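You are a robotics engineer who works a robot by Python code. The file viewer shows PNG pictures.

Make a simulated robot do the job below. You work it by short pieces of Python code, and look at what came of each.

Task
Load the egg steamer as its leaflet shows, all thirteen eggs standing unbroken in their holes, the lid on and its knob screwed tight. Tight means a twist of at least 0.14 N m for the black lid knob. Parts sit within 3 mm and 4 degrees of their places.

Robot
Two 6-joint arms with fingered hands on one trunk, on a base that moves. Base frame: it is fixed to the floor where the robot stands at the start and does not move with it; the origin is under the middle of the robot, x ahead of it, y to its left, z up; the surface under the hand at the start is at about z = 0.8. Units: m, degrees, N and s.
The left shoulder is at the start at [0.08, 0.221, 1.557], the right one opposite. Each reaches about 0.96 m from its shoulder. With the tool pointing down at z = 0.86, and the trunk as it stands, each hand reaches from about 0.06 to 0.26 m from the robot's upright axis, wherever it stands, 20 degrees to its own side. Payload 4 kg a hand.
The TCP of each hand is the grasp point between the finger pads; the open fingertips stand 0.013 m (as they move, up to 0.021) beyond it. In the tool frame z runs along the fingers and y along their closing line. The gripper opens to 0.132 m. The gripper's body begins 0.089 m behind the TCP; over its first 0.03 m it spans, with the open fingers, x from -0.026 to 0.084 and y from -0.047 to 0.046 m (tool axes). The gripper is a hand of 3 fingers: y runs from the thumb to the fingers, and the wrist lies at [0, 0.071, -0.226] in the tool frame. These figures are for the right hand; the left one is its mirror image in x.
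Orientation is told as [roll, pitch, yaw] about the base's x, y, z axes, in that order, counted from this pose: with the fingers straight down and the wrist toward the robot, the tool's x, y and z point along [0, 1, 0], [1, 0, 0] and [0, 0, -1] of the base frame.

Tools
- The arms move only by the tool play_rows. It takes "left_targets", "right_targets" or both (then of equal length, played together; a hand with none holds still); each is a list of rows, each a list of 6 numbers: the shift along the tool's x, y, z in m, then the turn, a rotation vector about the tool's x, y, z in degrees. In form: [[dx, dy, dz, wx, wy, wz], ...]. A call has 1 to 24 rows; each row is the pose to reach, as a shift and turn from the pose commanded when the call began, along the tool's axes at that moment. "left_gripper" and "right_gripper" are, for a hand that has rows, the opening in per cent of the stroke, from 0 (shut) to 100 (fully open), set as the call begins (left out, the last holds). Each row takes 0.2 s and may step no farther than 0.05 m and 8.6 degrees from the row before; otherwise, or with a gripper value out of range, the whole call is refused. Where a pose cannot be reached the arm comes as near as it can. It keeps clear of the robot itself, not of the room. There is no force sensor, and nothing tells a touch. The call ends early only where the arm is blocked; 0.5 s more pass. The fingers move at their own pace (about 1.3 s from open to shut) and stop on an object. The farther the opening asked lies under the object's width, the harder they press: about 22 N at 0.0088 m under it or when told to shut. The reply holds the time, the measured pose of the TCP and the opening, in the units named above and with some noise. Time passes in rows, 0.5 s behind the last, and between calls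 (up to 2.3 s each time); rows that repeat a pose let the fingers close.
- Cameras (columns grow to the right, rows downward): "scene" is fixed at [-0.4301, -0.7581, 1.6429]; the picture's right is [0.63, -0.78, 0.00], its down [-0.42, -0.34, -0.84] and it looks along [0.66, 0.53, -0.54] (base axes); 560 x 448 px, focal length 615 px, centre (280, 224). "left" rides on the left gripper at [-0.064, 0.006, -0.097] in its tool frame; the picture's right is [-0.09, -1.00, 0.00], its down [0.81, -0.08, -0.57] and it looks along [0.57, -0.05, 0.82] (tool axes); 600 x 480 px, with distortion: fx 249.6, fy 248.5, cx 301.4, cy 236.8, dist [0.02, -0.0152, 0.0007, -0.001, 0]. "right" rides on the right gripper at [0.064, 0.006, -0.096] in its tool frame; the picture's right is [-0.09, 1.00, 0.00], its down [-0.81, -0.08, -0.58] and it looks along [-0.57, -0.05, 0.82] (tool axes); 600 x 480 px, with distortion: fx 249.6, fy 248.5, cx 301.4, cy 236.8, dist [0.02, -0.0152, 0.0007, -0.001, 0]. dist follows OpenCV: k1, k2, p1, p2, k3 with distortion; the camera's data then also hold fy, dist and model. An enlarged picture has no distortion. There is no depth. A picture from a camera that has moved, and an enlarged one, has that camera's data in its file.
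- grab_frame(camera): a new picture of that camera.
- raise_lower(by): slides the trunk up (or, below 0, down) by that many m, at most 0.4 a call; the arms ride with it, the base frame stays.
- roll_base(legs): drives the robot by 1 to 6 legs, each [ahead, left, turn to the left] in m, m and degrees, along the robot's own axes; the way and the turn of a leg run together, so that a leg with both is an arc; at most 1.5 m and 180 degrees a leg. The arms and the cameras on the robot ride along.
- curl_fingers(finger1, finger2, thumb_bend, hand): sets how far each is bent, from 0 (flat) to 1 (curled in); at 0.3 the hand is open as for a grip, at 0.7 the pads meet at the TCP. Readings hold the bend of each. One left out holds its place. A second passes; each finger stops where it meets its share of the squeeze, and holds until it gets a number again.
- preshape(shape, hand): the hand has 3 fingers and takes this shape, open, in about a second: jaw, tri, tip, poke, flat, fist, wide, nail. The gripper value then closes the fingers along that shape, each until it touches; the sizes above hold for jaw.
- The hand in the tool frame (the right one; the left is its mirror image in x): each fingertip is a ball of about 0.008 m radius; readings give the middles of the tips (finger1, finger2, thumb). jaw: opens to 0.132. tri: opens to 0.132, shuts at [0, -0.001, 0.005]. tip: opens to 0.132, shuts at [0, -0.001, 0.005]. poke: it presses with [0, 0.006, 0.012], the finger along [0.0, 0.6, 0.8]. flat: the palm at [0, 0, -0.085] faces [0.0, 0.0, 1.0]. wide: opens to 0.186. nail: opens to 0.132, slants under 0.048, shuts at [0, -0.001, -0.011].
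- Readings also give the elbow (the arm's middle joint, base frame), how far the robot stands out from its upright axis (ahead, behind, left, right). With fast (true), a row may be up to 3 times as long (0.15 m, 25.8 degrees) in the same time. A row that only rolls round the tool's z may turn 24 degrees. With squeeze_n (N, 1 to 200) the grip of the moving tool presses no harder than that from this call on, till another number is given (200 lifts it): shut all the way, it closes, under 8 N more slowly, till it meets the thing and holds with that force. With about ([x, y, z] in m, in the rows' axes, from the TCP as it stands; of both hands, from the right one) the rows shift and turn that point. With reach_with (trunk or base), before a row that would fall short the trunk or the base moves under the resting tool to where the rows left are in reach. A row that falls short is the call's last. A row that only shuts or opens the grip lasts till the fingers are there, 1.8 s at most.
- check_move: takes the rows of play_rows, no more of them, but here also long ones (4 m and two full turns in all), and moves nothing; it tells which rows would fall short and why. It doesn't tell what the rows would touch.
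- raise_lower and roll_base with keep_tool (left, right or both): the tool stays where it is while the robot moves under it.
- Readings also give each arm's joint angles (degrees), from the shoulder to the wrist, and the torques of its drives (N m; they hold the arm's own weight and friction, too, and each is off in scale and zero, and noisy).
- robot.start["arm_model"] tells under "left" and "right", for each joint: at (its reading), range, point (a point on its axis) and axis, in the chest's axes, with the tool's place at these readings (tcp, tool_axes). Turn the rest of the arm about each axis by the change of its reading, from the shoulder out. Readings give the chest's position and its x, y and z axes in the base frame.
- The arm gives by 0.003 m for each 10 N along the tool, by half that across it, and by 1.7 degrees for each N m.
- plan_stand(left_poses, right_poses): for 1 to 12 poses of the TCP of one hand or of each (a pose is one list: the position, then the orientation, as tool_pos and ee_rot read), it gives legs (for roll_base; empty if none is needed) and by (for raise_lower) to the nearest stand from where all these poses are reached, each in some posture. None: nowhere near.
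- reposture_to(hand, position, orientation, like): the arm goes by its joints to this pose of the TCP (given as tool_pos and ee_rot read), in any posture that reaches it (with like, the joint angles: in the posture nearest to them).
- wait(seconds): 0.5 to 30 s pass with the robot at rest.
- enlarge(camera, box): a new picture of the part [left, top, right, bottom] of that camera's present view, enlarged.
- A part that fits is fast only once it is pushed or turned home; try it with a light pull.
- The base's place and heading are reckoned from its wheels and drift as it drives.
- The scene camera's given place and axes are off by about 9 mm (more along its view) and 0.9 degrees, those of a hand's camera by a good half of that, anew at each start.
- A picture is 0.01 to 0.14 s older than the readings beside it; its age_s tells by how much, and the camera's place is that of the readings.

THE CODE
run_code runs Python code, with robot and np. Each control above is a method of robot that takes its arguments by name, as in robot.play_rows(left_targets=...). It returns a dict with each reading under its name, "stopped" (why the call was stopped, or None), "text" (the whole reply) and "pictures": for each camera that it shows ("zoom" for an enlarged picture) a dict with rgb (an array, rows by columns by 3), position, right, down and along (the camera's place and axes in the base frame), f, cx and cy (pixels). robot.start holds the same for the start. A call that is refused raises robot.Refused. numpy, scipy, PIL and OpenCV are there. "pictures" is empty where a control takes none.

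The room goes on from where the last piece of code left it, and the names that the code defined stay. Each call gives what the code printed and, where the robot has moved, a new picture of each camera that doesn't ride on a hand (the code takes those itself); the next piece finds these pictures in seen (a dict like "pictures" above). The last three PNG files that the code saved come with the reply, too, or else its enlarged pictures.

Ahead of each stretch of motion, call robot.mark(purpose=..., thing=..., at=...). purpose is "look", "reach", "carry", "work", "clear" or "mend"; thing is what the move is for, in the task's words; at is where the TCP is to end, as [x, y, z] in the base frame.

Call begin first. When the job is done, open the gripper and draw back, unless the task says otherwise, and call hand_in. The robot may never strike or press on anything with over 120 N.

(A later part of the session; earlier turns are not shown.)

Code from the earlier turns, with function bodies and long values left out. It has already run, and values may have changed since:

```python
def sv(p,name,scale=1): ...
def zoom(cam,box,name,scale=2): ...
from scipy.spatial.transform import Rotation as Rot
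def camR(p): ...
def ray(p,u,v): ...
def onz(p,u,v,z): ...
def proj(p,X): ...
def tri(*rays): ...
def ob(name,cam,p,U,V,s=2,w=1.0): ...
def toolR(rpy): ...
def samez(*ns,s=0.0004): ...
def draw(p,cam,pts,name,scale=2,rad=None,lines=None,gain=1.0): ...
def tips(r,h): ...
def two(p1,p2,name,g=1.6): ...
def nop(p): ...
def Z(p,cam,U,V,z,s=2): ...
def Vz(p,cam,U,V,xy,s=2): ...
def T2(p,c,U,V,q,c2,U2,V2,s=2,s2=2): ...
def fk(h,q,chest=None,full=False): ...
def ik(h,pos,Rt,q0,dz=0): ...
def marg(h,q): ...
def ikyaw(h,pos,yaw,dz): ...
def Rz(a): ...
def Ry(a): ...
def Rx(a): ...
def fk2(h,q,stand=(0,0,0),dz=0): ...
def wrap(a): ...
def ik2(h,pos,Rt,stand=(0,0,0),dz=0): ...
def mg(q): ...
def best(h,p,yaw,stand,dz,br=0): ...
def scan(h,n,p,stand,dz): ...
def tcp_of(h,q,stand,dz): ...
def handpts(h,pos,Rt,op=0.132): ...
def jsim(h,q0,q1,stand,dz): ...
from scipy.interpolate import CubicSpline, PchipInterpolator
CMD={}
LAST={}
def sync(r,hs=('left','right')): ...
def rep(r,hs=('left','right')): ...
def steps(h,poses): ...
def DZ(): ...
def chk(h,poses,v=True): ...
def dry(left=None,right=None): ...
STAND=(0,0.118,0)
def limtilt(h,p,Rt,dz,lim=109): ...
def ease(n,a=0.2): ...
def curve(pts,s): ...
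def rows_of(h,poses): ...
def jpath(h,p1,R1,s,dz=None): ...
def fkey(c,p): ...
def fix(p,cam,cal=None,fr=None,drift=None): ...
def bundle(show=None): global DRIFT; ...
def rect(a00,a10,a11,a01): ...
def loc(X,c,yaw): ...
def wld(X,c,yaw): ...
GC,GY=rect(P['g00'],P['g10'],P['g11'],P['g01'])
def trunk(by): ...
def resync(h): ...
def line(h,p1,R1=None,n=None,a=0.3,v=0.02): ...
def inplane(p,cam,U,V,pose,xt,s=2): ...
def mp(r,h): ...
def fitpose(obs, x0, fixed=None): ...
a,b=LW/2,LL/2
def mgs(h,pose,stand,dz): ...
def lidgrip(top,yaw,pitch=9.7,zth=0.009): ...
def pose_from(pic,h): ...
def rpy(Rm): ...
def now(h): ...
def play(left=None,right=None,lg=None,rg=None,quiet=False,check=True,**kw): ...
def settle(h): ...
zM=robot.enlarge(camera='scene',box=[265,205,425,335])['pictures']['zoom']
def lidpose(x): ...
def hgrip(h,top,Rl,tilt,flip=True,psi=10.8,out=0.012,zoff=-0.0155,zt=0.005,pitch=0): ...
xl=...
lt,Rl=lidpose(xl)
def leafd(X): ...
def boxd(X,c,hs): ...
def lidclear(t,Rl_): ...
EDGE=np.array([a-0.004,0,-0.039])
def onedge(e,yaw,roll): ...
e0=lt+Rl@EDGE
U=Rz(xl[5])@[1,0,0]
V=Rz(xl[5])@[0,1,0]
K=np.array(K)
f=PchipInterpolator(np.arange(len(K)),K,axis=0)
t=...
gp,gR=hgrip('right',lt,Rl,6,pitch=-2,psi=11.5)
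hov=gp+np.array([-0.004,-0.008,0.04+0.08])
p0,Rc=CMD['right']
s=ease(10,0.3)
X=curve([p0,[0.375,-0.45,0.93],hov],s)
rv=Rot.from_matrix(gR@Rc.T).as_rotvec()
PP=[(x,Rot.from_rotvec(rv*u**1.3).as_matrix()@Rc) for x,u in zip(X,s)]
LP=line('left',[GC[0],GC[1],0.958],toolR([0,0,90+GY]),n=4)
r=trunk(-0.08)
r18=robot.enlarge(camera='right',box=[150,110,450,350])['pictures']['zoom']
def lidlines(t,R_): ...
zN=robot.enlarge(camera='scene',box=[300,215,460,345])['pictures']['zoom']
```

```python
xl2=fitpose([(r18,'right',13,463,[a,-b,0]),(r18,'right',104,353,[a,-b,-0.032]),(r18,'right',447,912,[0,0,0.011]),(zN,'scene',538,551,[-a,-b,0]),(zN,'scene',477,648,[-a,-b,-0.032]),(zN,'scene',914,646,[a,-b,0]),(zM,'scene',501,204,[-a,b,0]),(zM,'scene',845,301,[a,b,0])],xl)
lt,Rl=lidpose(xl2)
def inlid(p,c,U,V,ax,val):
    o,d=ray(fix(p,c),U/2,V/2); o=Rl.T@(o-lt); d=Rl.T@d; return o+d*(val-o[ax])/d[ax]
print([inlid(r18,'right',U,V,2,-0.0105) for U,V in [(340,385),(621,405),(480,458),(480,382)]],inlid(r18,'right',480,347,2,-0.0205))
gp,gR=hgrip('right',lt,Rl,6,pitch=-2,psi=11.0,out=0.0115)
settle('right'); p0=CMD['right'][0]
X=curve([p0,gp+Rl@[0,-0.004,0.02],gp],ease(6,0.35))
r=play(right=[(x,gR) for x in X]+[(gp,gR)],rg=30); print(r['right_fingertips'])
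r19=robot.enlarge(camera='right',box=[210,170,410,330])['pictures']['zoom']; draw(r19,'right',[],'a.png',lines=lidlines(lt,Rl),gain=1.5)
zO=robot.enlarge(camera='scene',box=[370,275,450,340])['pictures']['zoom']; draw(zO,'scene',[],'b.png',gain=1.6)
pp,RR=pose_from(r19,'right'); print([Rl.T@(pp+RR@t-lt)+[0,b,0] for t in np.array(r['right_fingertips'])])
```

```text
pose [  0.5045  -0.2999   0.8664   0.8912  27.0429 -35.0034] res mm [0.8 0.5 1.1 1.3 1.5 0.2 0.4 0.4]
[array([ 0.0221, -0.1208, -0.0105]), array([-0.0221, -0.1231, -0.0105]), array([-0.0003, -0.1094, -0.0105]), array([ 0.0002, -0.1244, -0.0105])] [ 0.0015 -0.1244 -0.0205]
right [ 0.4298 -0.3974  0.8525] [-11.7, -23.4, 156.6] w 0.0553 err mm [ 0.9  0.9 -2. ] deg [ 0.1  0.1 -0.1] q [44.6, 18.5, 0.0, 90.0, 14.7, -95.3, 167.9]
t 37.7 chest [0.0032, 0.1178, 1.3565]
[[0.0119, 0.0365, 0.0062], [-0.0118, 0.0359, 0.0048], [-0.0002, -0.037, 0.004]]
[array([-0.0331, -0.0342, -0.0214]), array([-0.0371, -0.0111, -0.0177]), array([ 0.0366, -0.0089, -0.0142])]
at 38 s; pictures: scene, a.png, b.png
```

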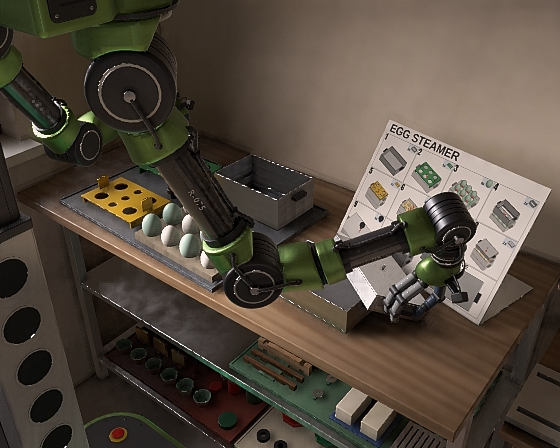

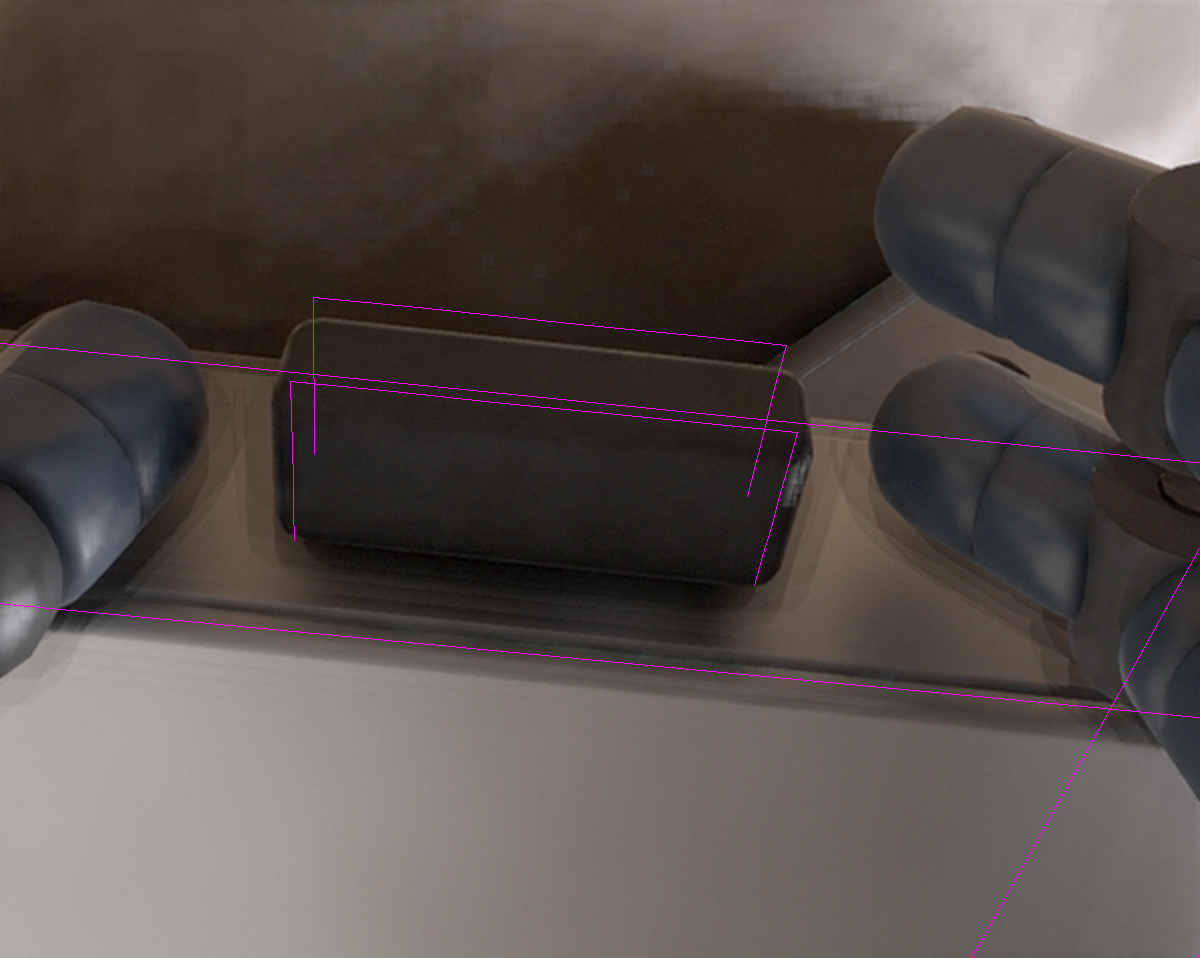

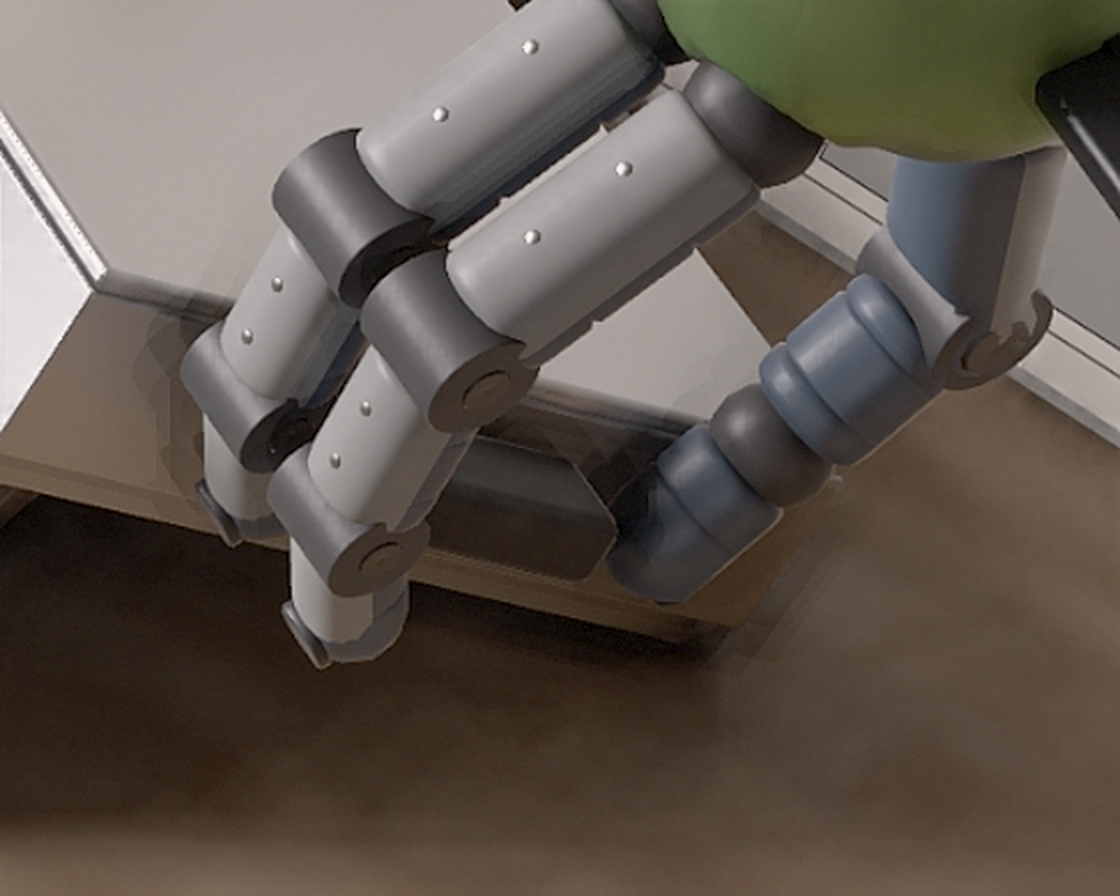

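```python
p,Rm=CMD['right']
r=play(right=[(p,Rm)],rg=17,squeeze_n=24); print(r['right_fingertips'],r['right_joint torques'])
r20=robot.enlarge(camera='right',box=[210,170,410,330])['pictures']['zoom']; draw(r20,'right',[],'a.png',gain=1.5)
zO=robot.enlarge(camera='scene',box=[370,275,450,340])['pictures']['zoom']; draw(zO,'scene',[],'b.png',gain=1.6)
pp,RR=pose_from(r20,'right'); print([Rl.T@(pp+RR@t-lt)+[0,b,0] for t in np.array(r['right_fingertips'])])
```

```text
right [ 0.429  -0.3956  0.8548] [-11.7, -23.4, 156.6] w 0.0354 err mm [0.1 2.7 0.3] deg [ 0.1  0.1 -0.1] q [44.6, 18.4, 0.0, 90.3, 14.7, -95.5, 168.0]
t 40.0 chest [0.0032, 0.1175, 1.3565]
[[0.0114, 0.0194, 0.0034], [-0.0119, 0.0291, 0.0054], [0.0, -0.0269, 0.0038]] [0.1, 14.5, -0.05, 7.11, 0.39, 0.05, 0.01]
[array([-0.0165, -0.032 , -0.017 ]), array([-0.0304, -0.0108, -0.0173]), array([ 0.0268, -0.0122, -0.0138])]
at 40 s; pictures: scene, a.png, b.png
```

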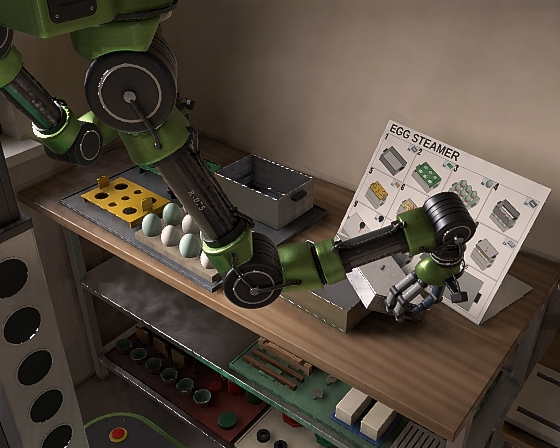

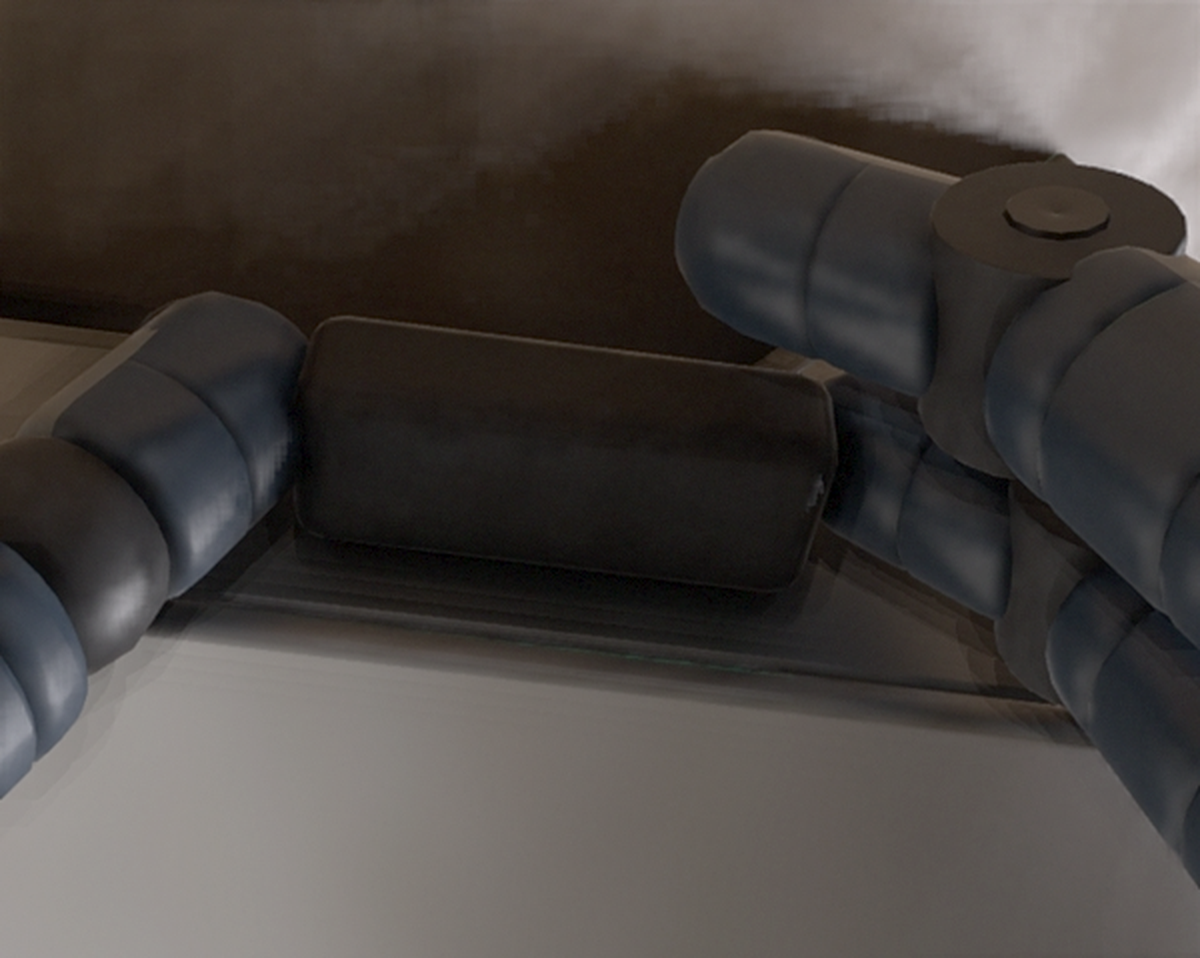

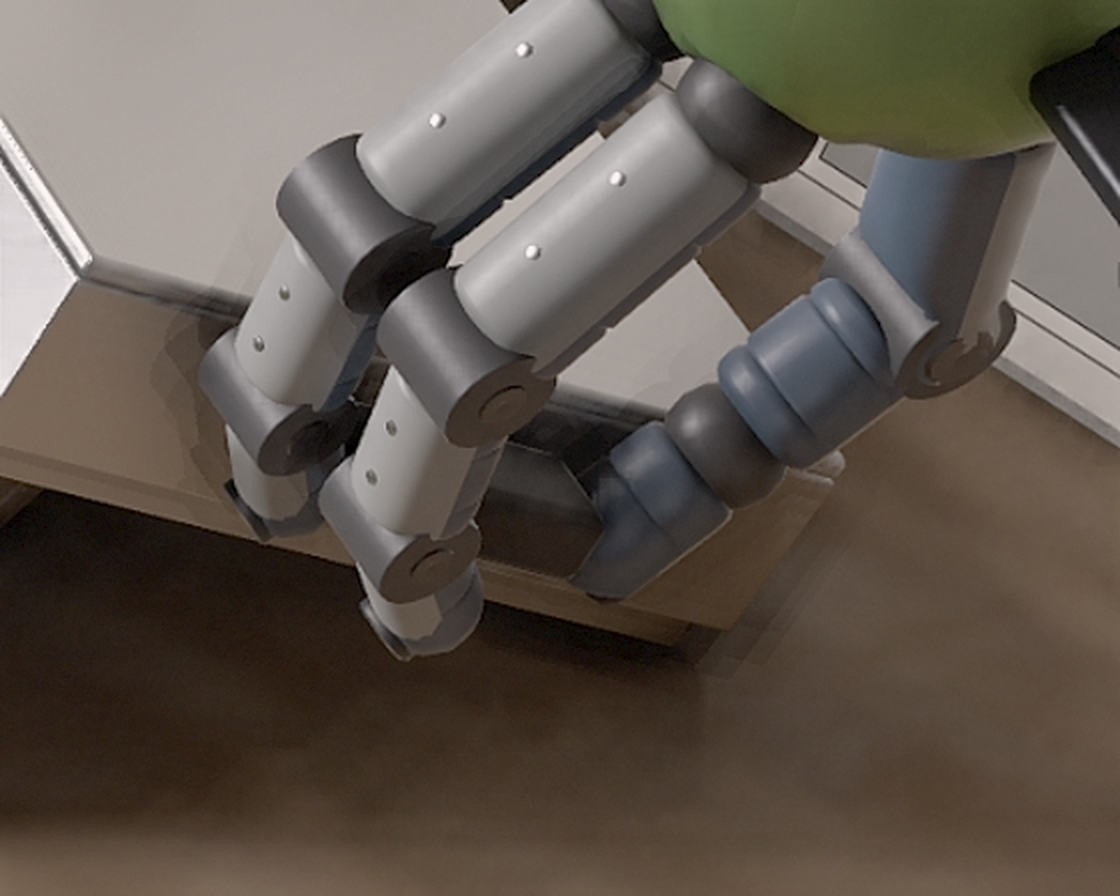

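```python
e0=lt+Rl@EDGE; K[0]=[e0[0],e0[1],xl2[5],xl2[4]]; f=PchipInterpolator(np.arange(len(K)),K,axis=0)
def gpose(u,dzh=0.002):
    k=f(u); t,R_=onedge(k[:2],k[2],k[3]); g=hgrip('right',t,R_,6,pitch=-2,psi=11.0,out=0.0115); return g[0]+[0,0,dzh],g[1]
print(gpose(0)[0]-CMD['right'][0])
PP=[gpose(u,0.003) for u in 2.3*ease(9,0.3)]; chk('right',PP)
robot.mark(purpose='mend',thing='lid',at=gpose(7)[0].tolist())
r=play(right=PP); print(r['right_fingertips'],r['right_joint torques'])
k=f(2.3); t,R_=onedge(k[:2],k[2],k[3])
R6=robot.grab_frame(camera='right')['pictures']['right']; draw(R6,'right',[],'a.png',gain=1.5,lines=lidlines(t,R_))
zP=robot.enlarge(camera='scene',box=[300,225,470,365])['pictures']['zoom']; draw(zP,'scene',[],'b.png',gain=1.4,lines=lidlines(t,R_))
```

```text
[ 0.001  -0.0002  0.0025]
right n 9 step [0.017 2.437] margins [4, 5, 5, 6, 7, 9, 10, 11, 11]
right [ 0.4108 -0.4831  0.8661] [-14.3, -37.0, 158.9] w 0.0359 err mm [ 2.2  0.6 -1.5] deg [-0.2 -0.3 -0. ] q [50.5, 35.7, 0.0, 62.6, 11.6, -99.9, 161.3]
t 42.3 chest [0.0042, 0.1177, 1.3561]
[[0.012, 0.0179, 0.0026], [-0.0117, 0.0299, 0.0069], [0.0, -0.0252, 0.0027]] [0.64, 20.1, -0.1, 7.34, -0.09, -0.17, 0.02]
at 42 s; pictures: scene, a.png, b.png
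```

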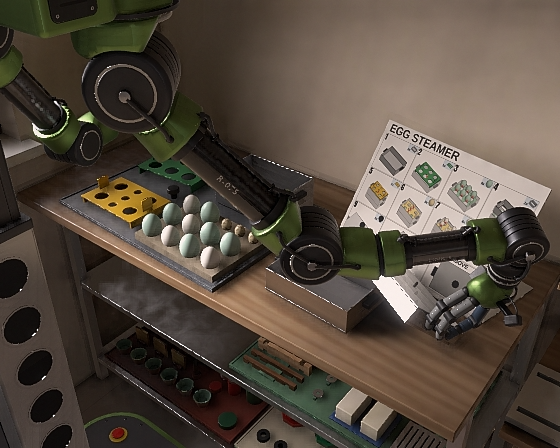

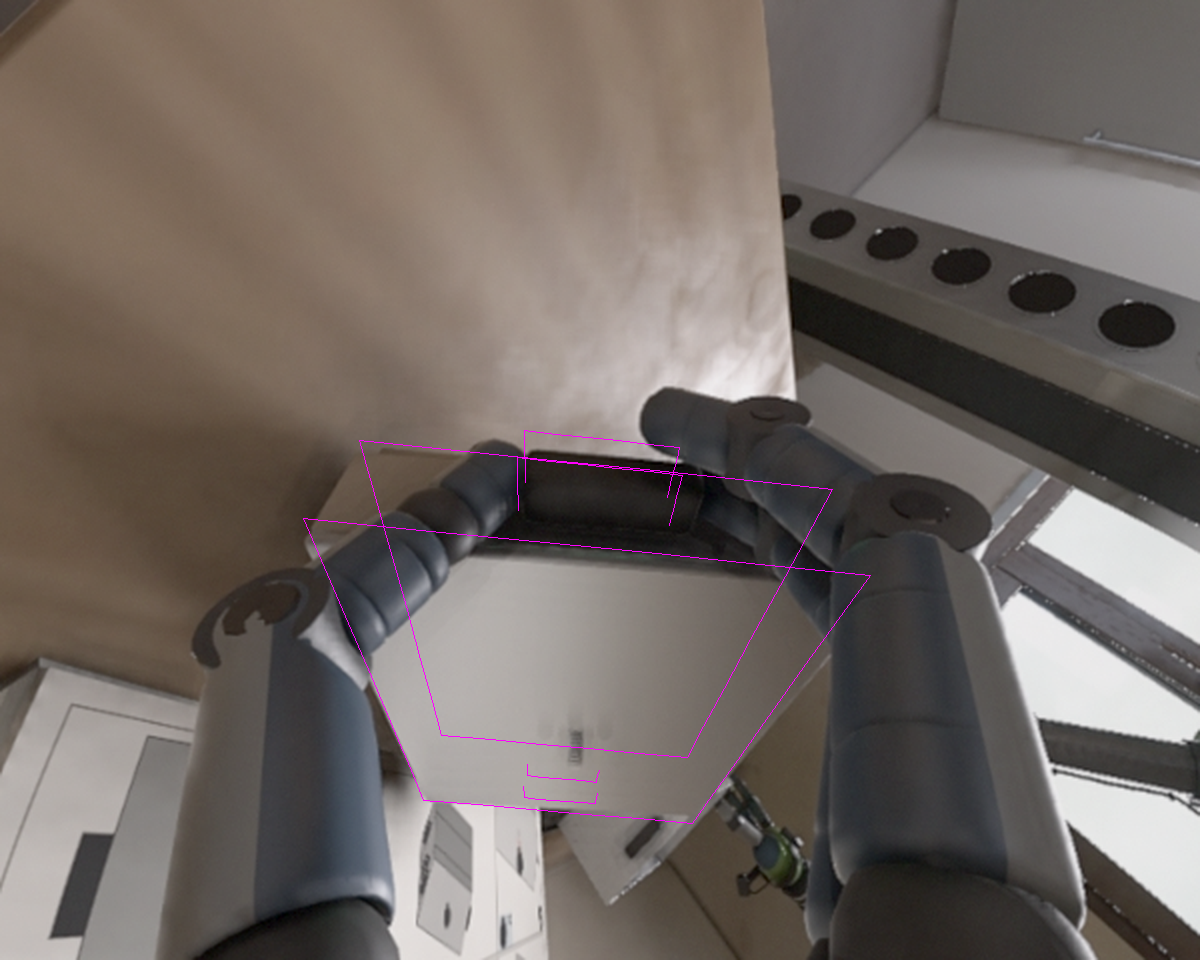

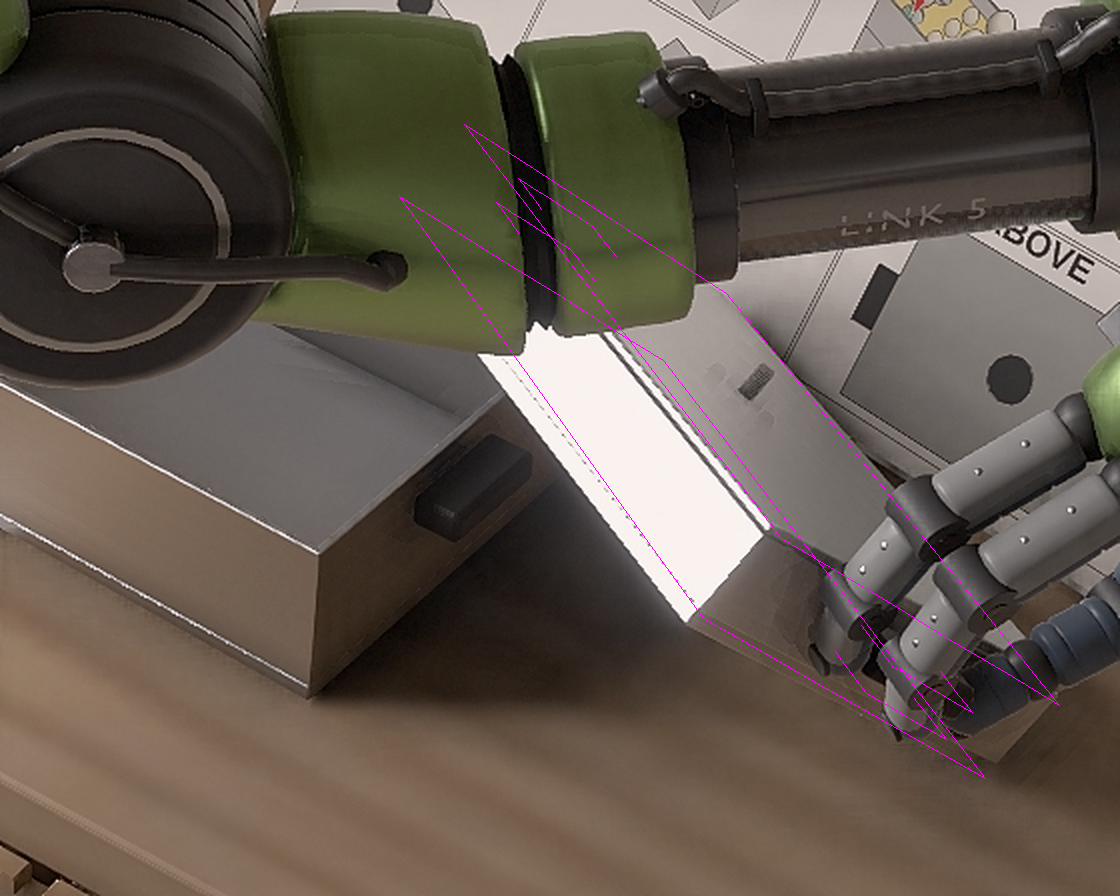

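```python
r21=robot.enlarge(camera='right',box=[130,200,450,456])['pictures']['zoom']
xl3=fitpose([(zP,'scene',772,527,[-a,-b,0]),(zP,'scene',692,616,[-a,-b,-0.032]),(zP,'scene',1000,762,[a,-b,-0.032]),(zP,'scene',764,372,[0,0,0.011]),(R6,'right',305,545,[a,-b,0]),(R6,'right',379,450,[a,-b,-0.032]),(R6,'right',700,820,[-a,b,0]),(R6,'right',576,760,[0,0,0.011])],[*t,0,41,-34])
t3,R3_=lidpose(xl3); print(t,k,lidclear(t3,R3_),[(t3+R3_@[a-0.004,s_*(b-0.004),-0.039]) for s_ in (1,-1)])
draw(r21,'right',[],'a.png',gain=1.6,lines=lidlines(t3,R3_))
pp,RR=pose_from(r21,'right'); print([R3_.T@(pp+RR@t_-t3)+[0,b,0] for t_ in np.array(r['right_fingertips'])])
REL=(RR.T@(t3-pp),RR.T@R3_)
for u in np.arange(2.3,7,0.3):
    g=gpose(u,0.003); tt=g[0]+g[1]@REL[0]+(pp-CMD['right'][0]); RRl=g[1]@REL[1]; print(round(u,1),np.round(np.array(lidclear(tt,RRl))*1000),[round((tt+RRl@[a-0.004,s_*(b-0.004),-0.039])[2],3) for s_ in (1,-1)])
```

```text
pose [  0.4822  -0.3842   0.8778  -1.5415  38.9181 -35.261 ] res mm [0.8 1.6 1.7 1.7 2.6 3.4 1.5 2. ]
[ 0.4847 -0.3855  0.8733] [  0.5047  -0.3992 -34.562   41.236 ] (np.float64(0.003557670160895754), np.float64(0.01130572812358128), np.float64(0.36082500600318024), np.float64(-0.5034873654361511)) [array([ 0.5613, -0.3164,  0.8036]), array([ 0.4463, -0.4851,  0.8079])]
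[array([-0.0098, -0.0308, -0.0171]), array([-0.0262, -0.0095, -0.0188]), array([ 0.0302, -0.0107, -0.0146])]
2.3 [   4.   12.  361. -503.] [np.float64(0.803), np.float64(0.808)]
2.6 [   3.   11.  360. -515.] [np.float64(0.803), np.float64(0.808)]
2.9 [   2.   11.  359. -526.] [np.float64(0.803), np.float64(0.808)]
3.2 [   0.   11.  358. -537.] [np.float64(0.803), np.float64(0.808)]
3.5 [   1.   13.  357. -549.] [np.float64(0.803), np.float64(0.808)]
3.8 [   9.   16.  356. -560.] [np.float64(0.803), np.float64(0.808)]
4.1 [  11.   22.  354. -568.] [np.float64(0.803), np.float64(0.808)]
4.4 [  13.   35.  348. -574.] [np.float64(0.803), np.float64(0.808)]
4.7 [  15.   53.  341. -579.] [np.float64(0.803), np.float64(0.808)]
5.0 [   8.   71.  336. -580.] [np.float64(0.803), np.float64(0.807)]
5.3 [  11.   86.  333. -578.] [np.float64(0.803), np.float64(0.807)]
5.6 [  12.   98.  329. -575.] [np.float64(0.803), np.float64(0.807)]
5.9 [  15.   94.  309. -582.] [np.float64(0.802), np.float64(0.807)]
6.2 [  20.   88.  292. -589.] [np.float64(0.802), np.float64(0.807)]
6.5 [  19.   81.  277. -594.] [np.float64(0.802), np.float64(0.806)]
6.8 [  19.   75.  265. -598.] [np.float64(0.802), np.float64(0.806)]
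at 42 s; pictures: a.png
```

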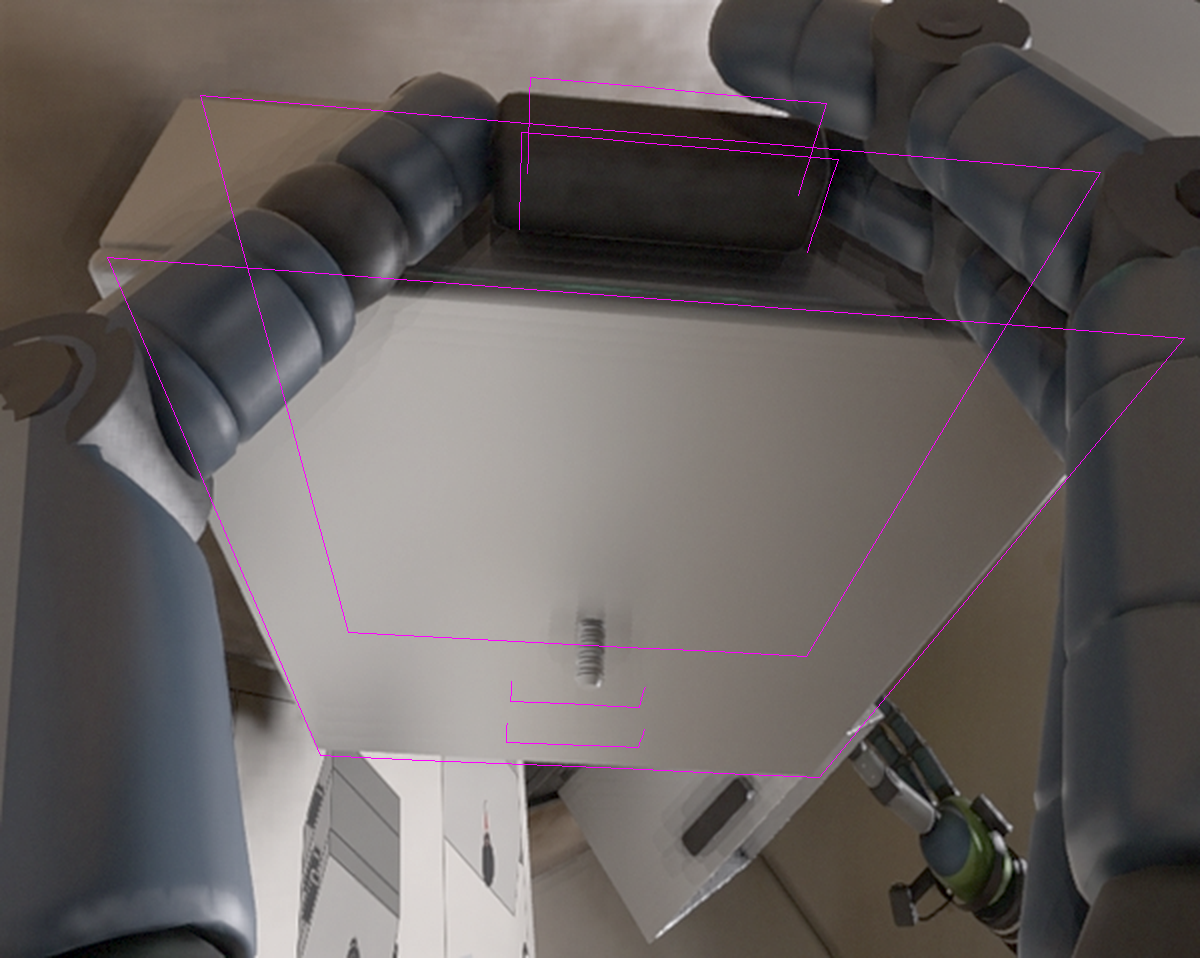

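```python
def gpose(u,dzh=0.002):
    w=np.interp(u,[2.3,2.8,3.8,5.5,7],[0,1,1,0.5,0])
    k=f(u); t,R_=onedge(k[:2]+U[:2]*0.005*w,k[2]+0.7*w,k[3]+6*w); g=hgrip('right',t,R_,6,pitch=-2,psi=11.0,out=0.0115); return g[0]+[0,0,dzh],g[1]
PP=[gpose(u,0.002) for u in 2.3+2.1*ease(11,0.3)]; chk('right',PP)
off=pp-CMD['right'][0]
print([np.round(np.array(lidclear(g[0]+g[1]@REL[0]+off,g[1]@REL[1]))[:2]*1000) for g in PP])
r=play(right=PP); print(r['right_fingertips'],r['right_joint torques'])
r22=robot.enlarge(camera='right',box=[130,200,450,456])['pictures']['zoom']; pp,RR=pose_from(r22,'right'); t4,R4_=pp+RR@REL[0],RR@REL[1]
draw(r22,'right',[],'a.png',gain=1.6,lines=lidlines(t4,R4_))
zP=robot.enlarge(camera='scene',box=[330,245,500,385])['pictures']['zoom']; draw(zP,'scene',[],'b.png',gain=1.4,lines=lidlines(t4,R4_))
```

```text
right n 11 step [0.013 3.18 ] margins [11, 11, 13, 14, -99, -99, -99, -99, -99, -99, -99]
[array([ 3., 10.]), array([6., 9.]), array([10.,  5.]), array([12.,  4.]), array([10.,  4.]), array([10.,  5.]), array([16.,  8.]), array([21., 13.]), array([18., 20.]), array([19., 26.]), array([19., 29.])]
Traceback (most recent call last):
  File "code59", line 8, in <module>
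    r=play(right=PP); print(r['right_fingertips'],r['right_joint torques'])
  File "code45", line 8, in play
    if 'every row is in reach' not in c: raise RuntimeError(c)
                                         ^^^^^^^^^^^^^^^^^^^^^
RuntimeError: right hand would fall short: row 6, 7, 8, 9, 10, 11 (row 6: the arm is stretched; short by 0.012 m and 1.0 degrees; the last pose is in reach with the trunk moved by -0.05 m; with reach_with the robot looks for a place from which the rows are in reach)
right fingertips at the last pose, as now bent (base frame): [[0.4, -0.58, 0.873], [0.396, -0.555, 0.883], [0.437, -0.572, 0.848]]
at 42 s; pictures: scene
```

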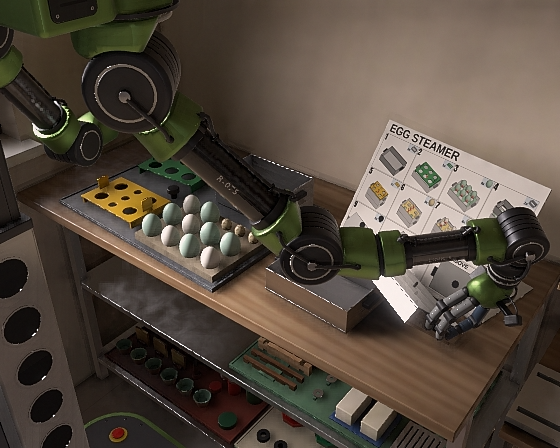

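```python
def gpose(u,dzh=0.002):
    w=np.interp(u,[2.3,2.8,3.5,4.2,5.5,7],[0,1,1,0,0,0]); w2=np.interp(u,[2.3,2.9,3.8,5.5,7],[0,1,1,0.5,0])
    k=f(u); t,R_=onedge(k[:2]+U[:2]*0.005*w2,k[2]+0.7*w2,k[3]+2.5*w); g=hgrip('right',t,R_,6-2*w2,pitch=-2,psi=11.0,out=0.0115); return g[0]+[0,0,dzh+0.008*w2],g[1]
PP=[gpose(u,0.002) for u in 2.3+2.2*ease(11,0.3)]; chk('right',PP)
print([round(ik2('right',*g,STAND,DZ())[0][3]) for g in PP])
r=play(right=PP); print(r['right_fingertips'],r['right_joint torques'])
r22=robot.enlarge(camera='right',box=[130,200,450,456])['pictures']['zoom']; pp,RR=pose_from(r22,'right'); t4,R4_=pp+RR@REL[0],RR@REL[1]
draw(r22,'right',[],'a.png',gain=1.6,lines=lidlines(t4,R4_))
zP=robot.enlarge(camera='scene',box=[330,245,500,385])['pictures']['zoom']; draw(zP,'scene',[],'b.png',gain=1.4,lines=lidlines(t4,R4_))
```

```text
right n 11 step [0.013 3.573] margins [11, 12, 13, 15, 16, 19, 22, 26, 27, 27, 27]
[58, 55, 48, 42, 36, 30, 29, 30, 32, 34, 34]
right [ 0.4132 -0.5739  0.8701] [-11.9, -33.8, 174.1] w 0.0356 err mm [ 0.9  0.1 -0.8] deg [ 0.  -0.1 -0.1] q [53.3, 49.6, 0.0, 38.8, 11.3, -90.5, 139.5]
t 45.9 chest [0.0043, 0.1172, 1.3561]
[[0.012, 0.0179, 0.0026], [-0.012, 0.0289, 0.0054], [-0.0009, -0.0263, 0.0032]] [0.09, 22.76, 0.25, 7.26, 0.01, -0.56, -0.04]
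at 46 s; pictures: scene, a.png, b.png
```

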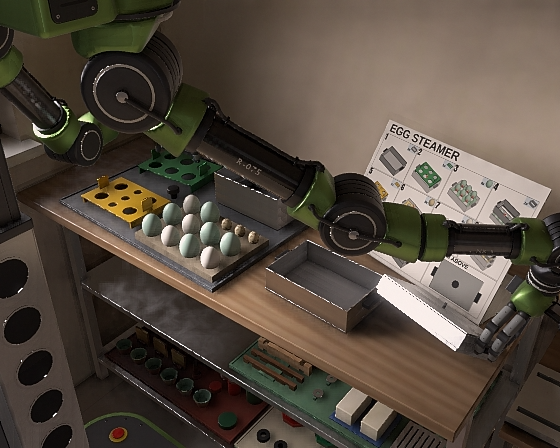

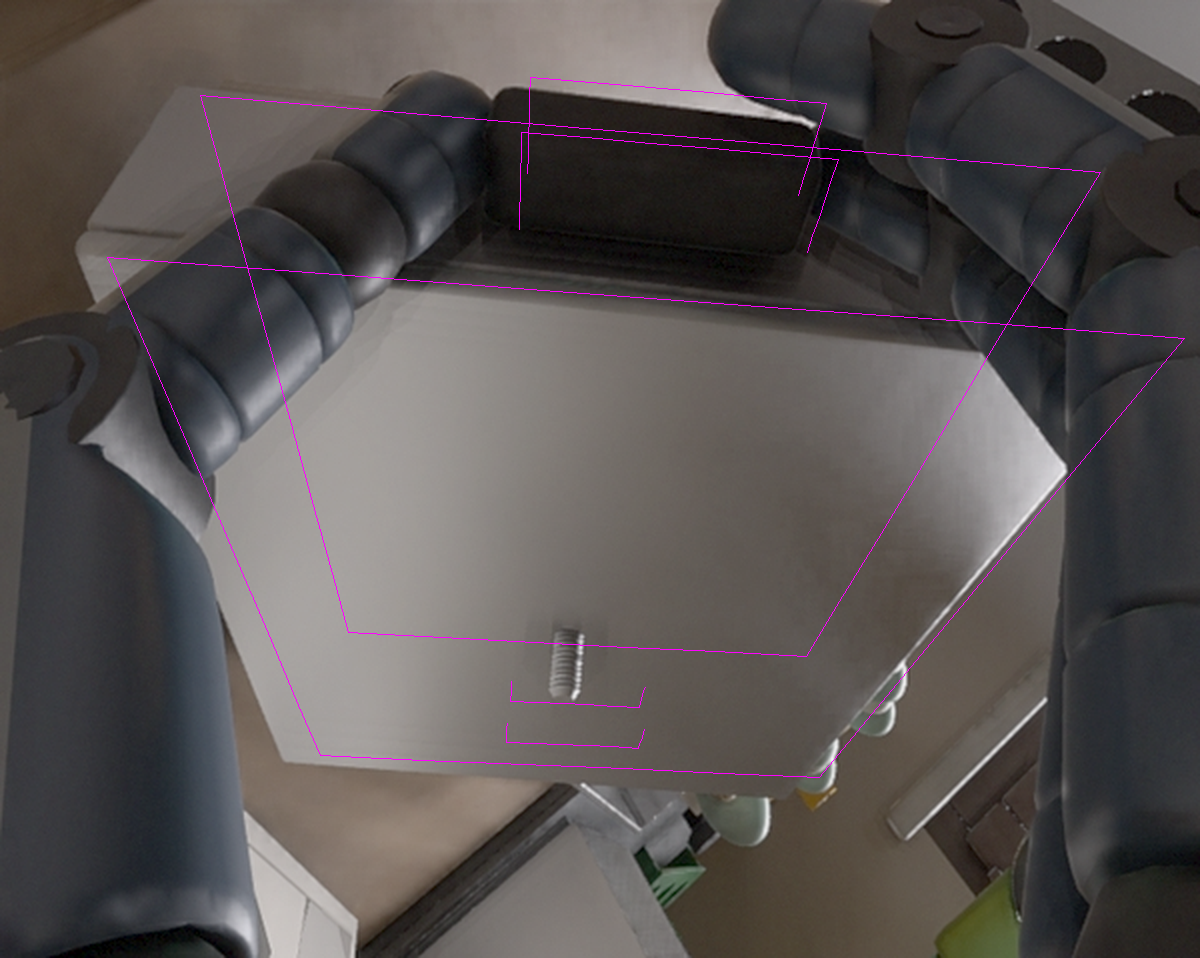

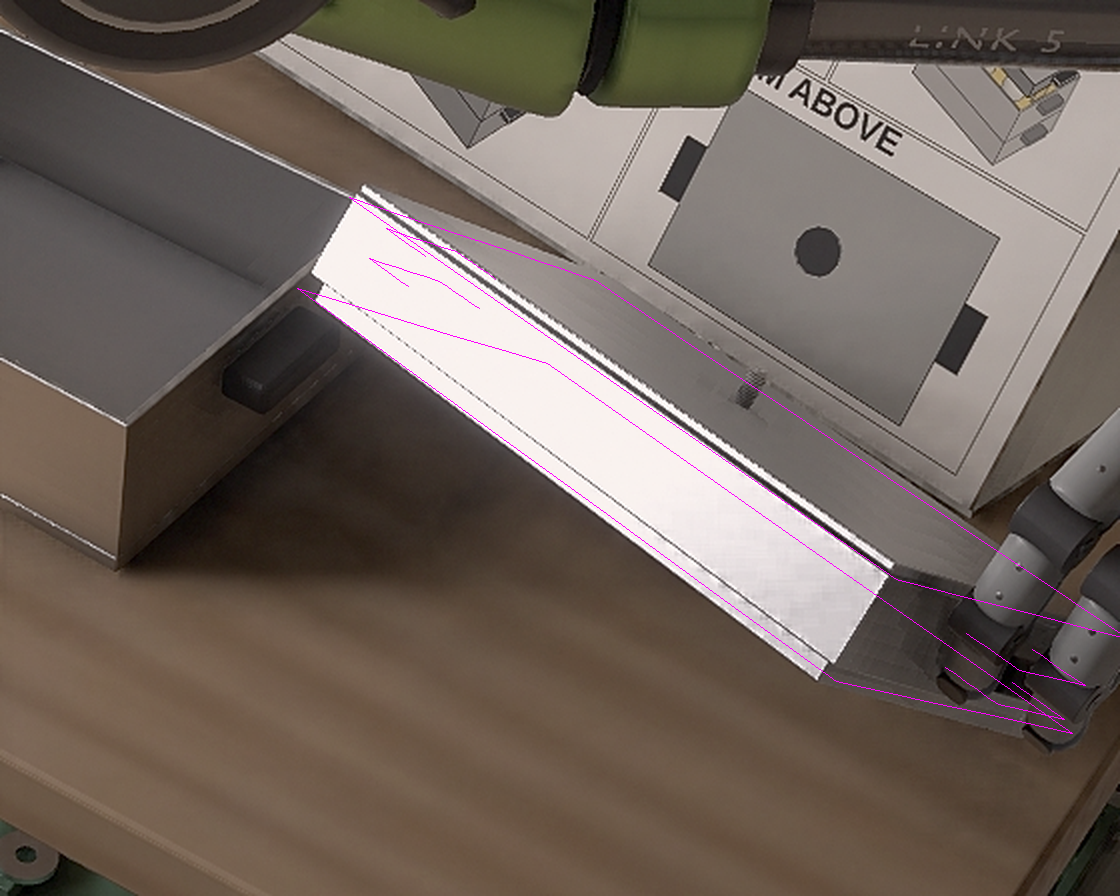

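```python
us=4.5+2.5*ease(14,0.25)
PP=[gpose(u,np.interp(u,[4.5,6.5,7],[0.002,0.002,0.0])) for u in us]; chk('right',PP)
r=play(right=PP); print(r['right_fingertips'],r['right_joint torques'])
r23=robot.enlarge(camera='right',box=[130,200,450,456])['pictures']['zoom']
k=f(7); t5,R5_=onedge(k[:2],k[2],k[3])
draw(r23,'right',[],'a.png',gain=1.6,lines=lidlines(t5,R5_))
zQ=robot.enlarge(camera='scene',box=[320,275,510,427])['pictures']['zoom']; draw(zQ,'scene',[],'b.png',gain=1.4,lines=lidlines(t5,R5_))
```

```text
right n 14 step [0.007 5.904] margins [26, 26, 26, 25, 24, 23, 22, 21, 20, 19, 18, 17, 17, 16]
right [ 0.4212 -0.5814  0.8264] [-5.6, 3.1, -144.1] w 0.0356 err mm [ 1.5  0.9 -1.7] deg [0.1 0.  0.2] q [62.4, 40.8, 0.0, 47.4, 42.3, -98.6, 86.3]
t 49.9 chest [0.0038, 0.1177, 1.3562]
[[0.012, 0.0179, 0.0026], [-0.0121, 0.0281, 0.0051], [-0.0004, -0.0274, 0.0043]] [0.89, 21.33, -0.16, 6.57, 0.4, 0.04, -0.26]
at 50 s; pictures: scene, a.png, b.png
```

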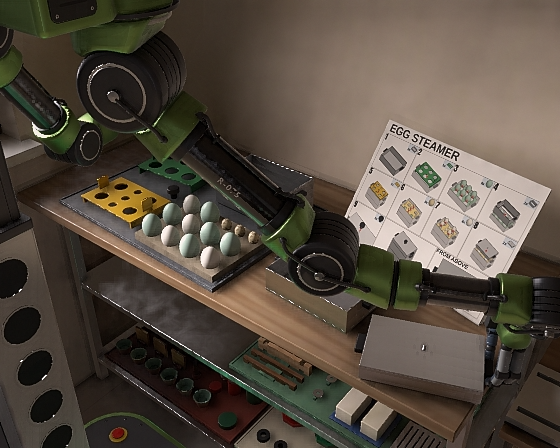

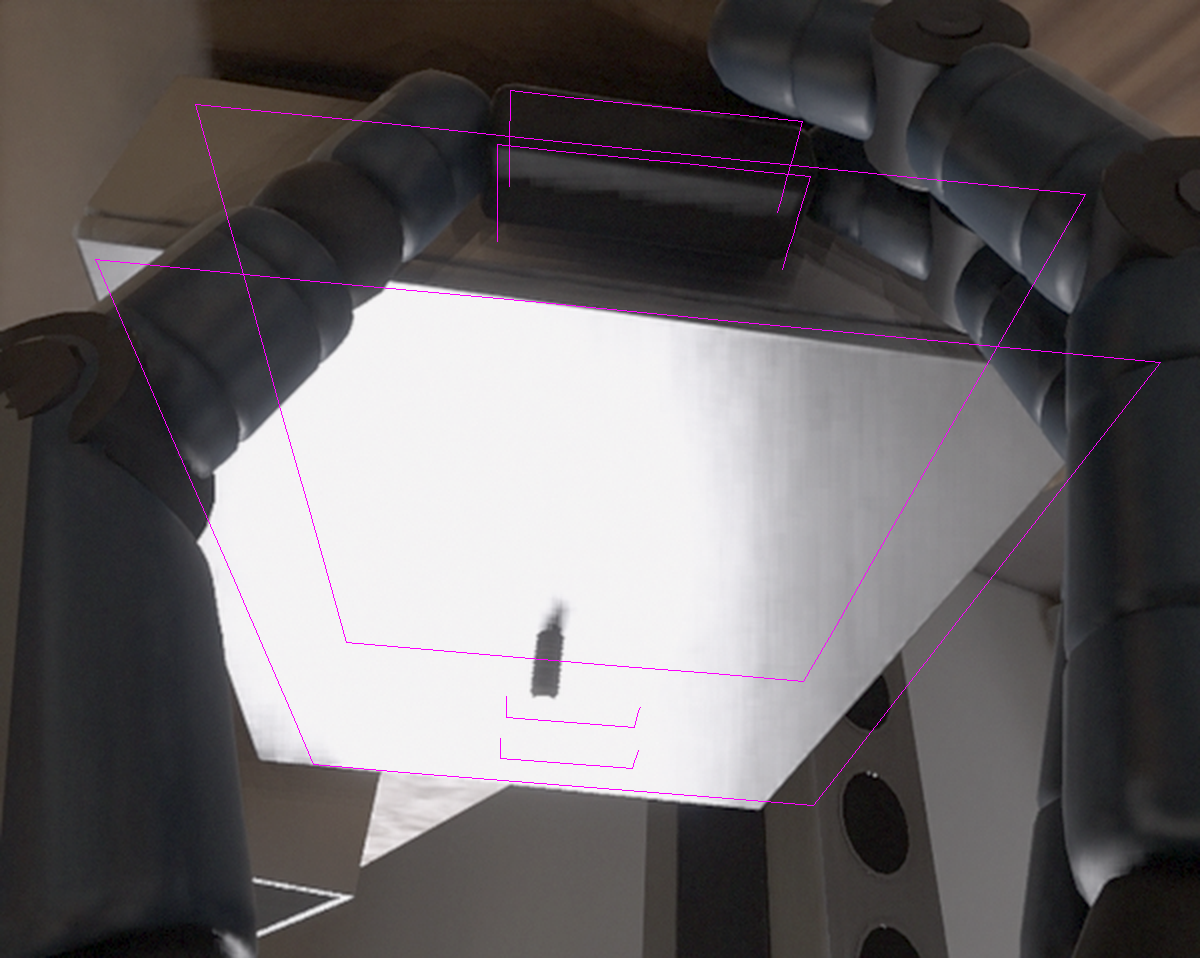

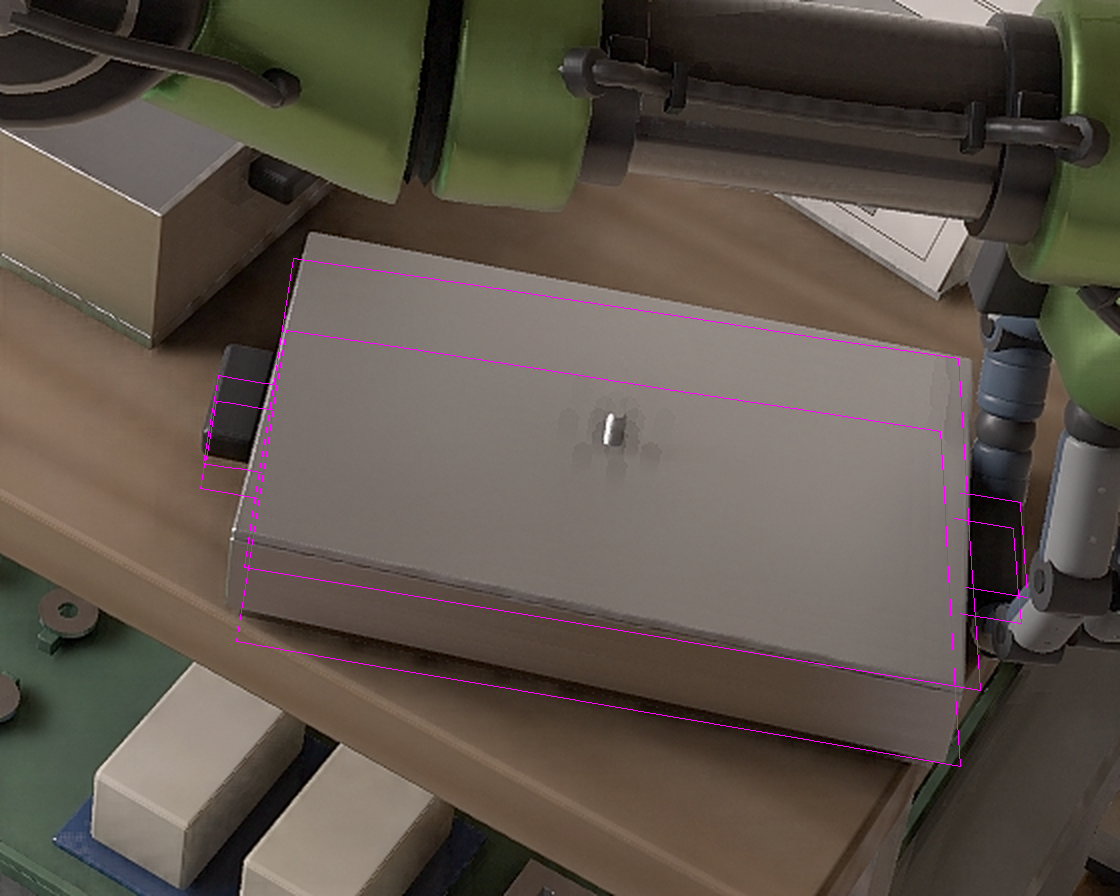

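```python
robot.mark(purpose='clear',thing='lid',at=(CMD['right'][0]+[0,0,0.03]).tolist())
p,Rm=CMD['right']
r=play(right=[(p,Rm)]*2+line('right',p+[0.002,-0.004,0.03],n=3),rg=30)
l9=robot.enlarge(camera='left',box=[90,30,510,366])['pictures']['zoom']
def traylines(c,yaw,holes=(),rr=()):
    Ls=[[wld([sx*0.0657,sy*0.1013,0],c,yaw) for sx,sy in ((-1,-1),(1,-1),(1,1),(-1,1),(-1,-1))]]
    for s_ in (1,-1): Ls.append([wld([x,s_*0.087,z],c,yaw) for x,z in ((-.0155,0),(-.0155,.032),(.0155,.032),(.0155,0),(-.0155,0))])
    for hx,r_ in zip(holes,rr): Ls.append([wld([hx[0]+r_*np.cos(t_),hx[1]+r_*np.sin(t_),0],c,yaw) for t_ in np.linspace(0,2*np.pi,25)])
    return Ls
GH=[(sx*0.032,y) for sx in (-1,1) for y in (-0.062,0,0.062)]
draw(l9,'left',[],'a.png',gain=1.3,lines=traylines(GC,GY,GH,[0.0202]*6)); print(pose_from(l9,'left')[0],LAST['left_fingertips'])
zQ=robot.enlarge(camera='scene',box=[320,275,510,427])['pictures']['zoom']; draw(zQ,'scene',[],'b.png',gain=1.4)
```

```text
right [ 0.4221 -0.5859  0.8575] [-5.7, 3.2, -144.0] w 0.0563 err mm [ 0.4  0.4 -0.6] deg [0.2 0.  0.3] q [62.6, 40.9, 0.0, 52.2, 43.0, -102.4, 89.4]
t 52.4 chest [0.0038, 0.1175, 1.3561]
[0.6119 0.4172 0.8777] [[-0.012, 0.0656, 0.0062], [0.012, 0.0656, 0.0061], [-0.0008, -0.0669, 0.0045]]
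at 52 s; pictures: scene, a.png, b.png
```

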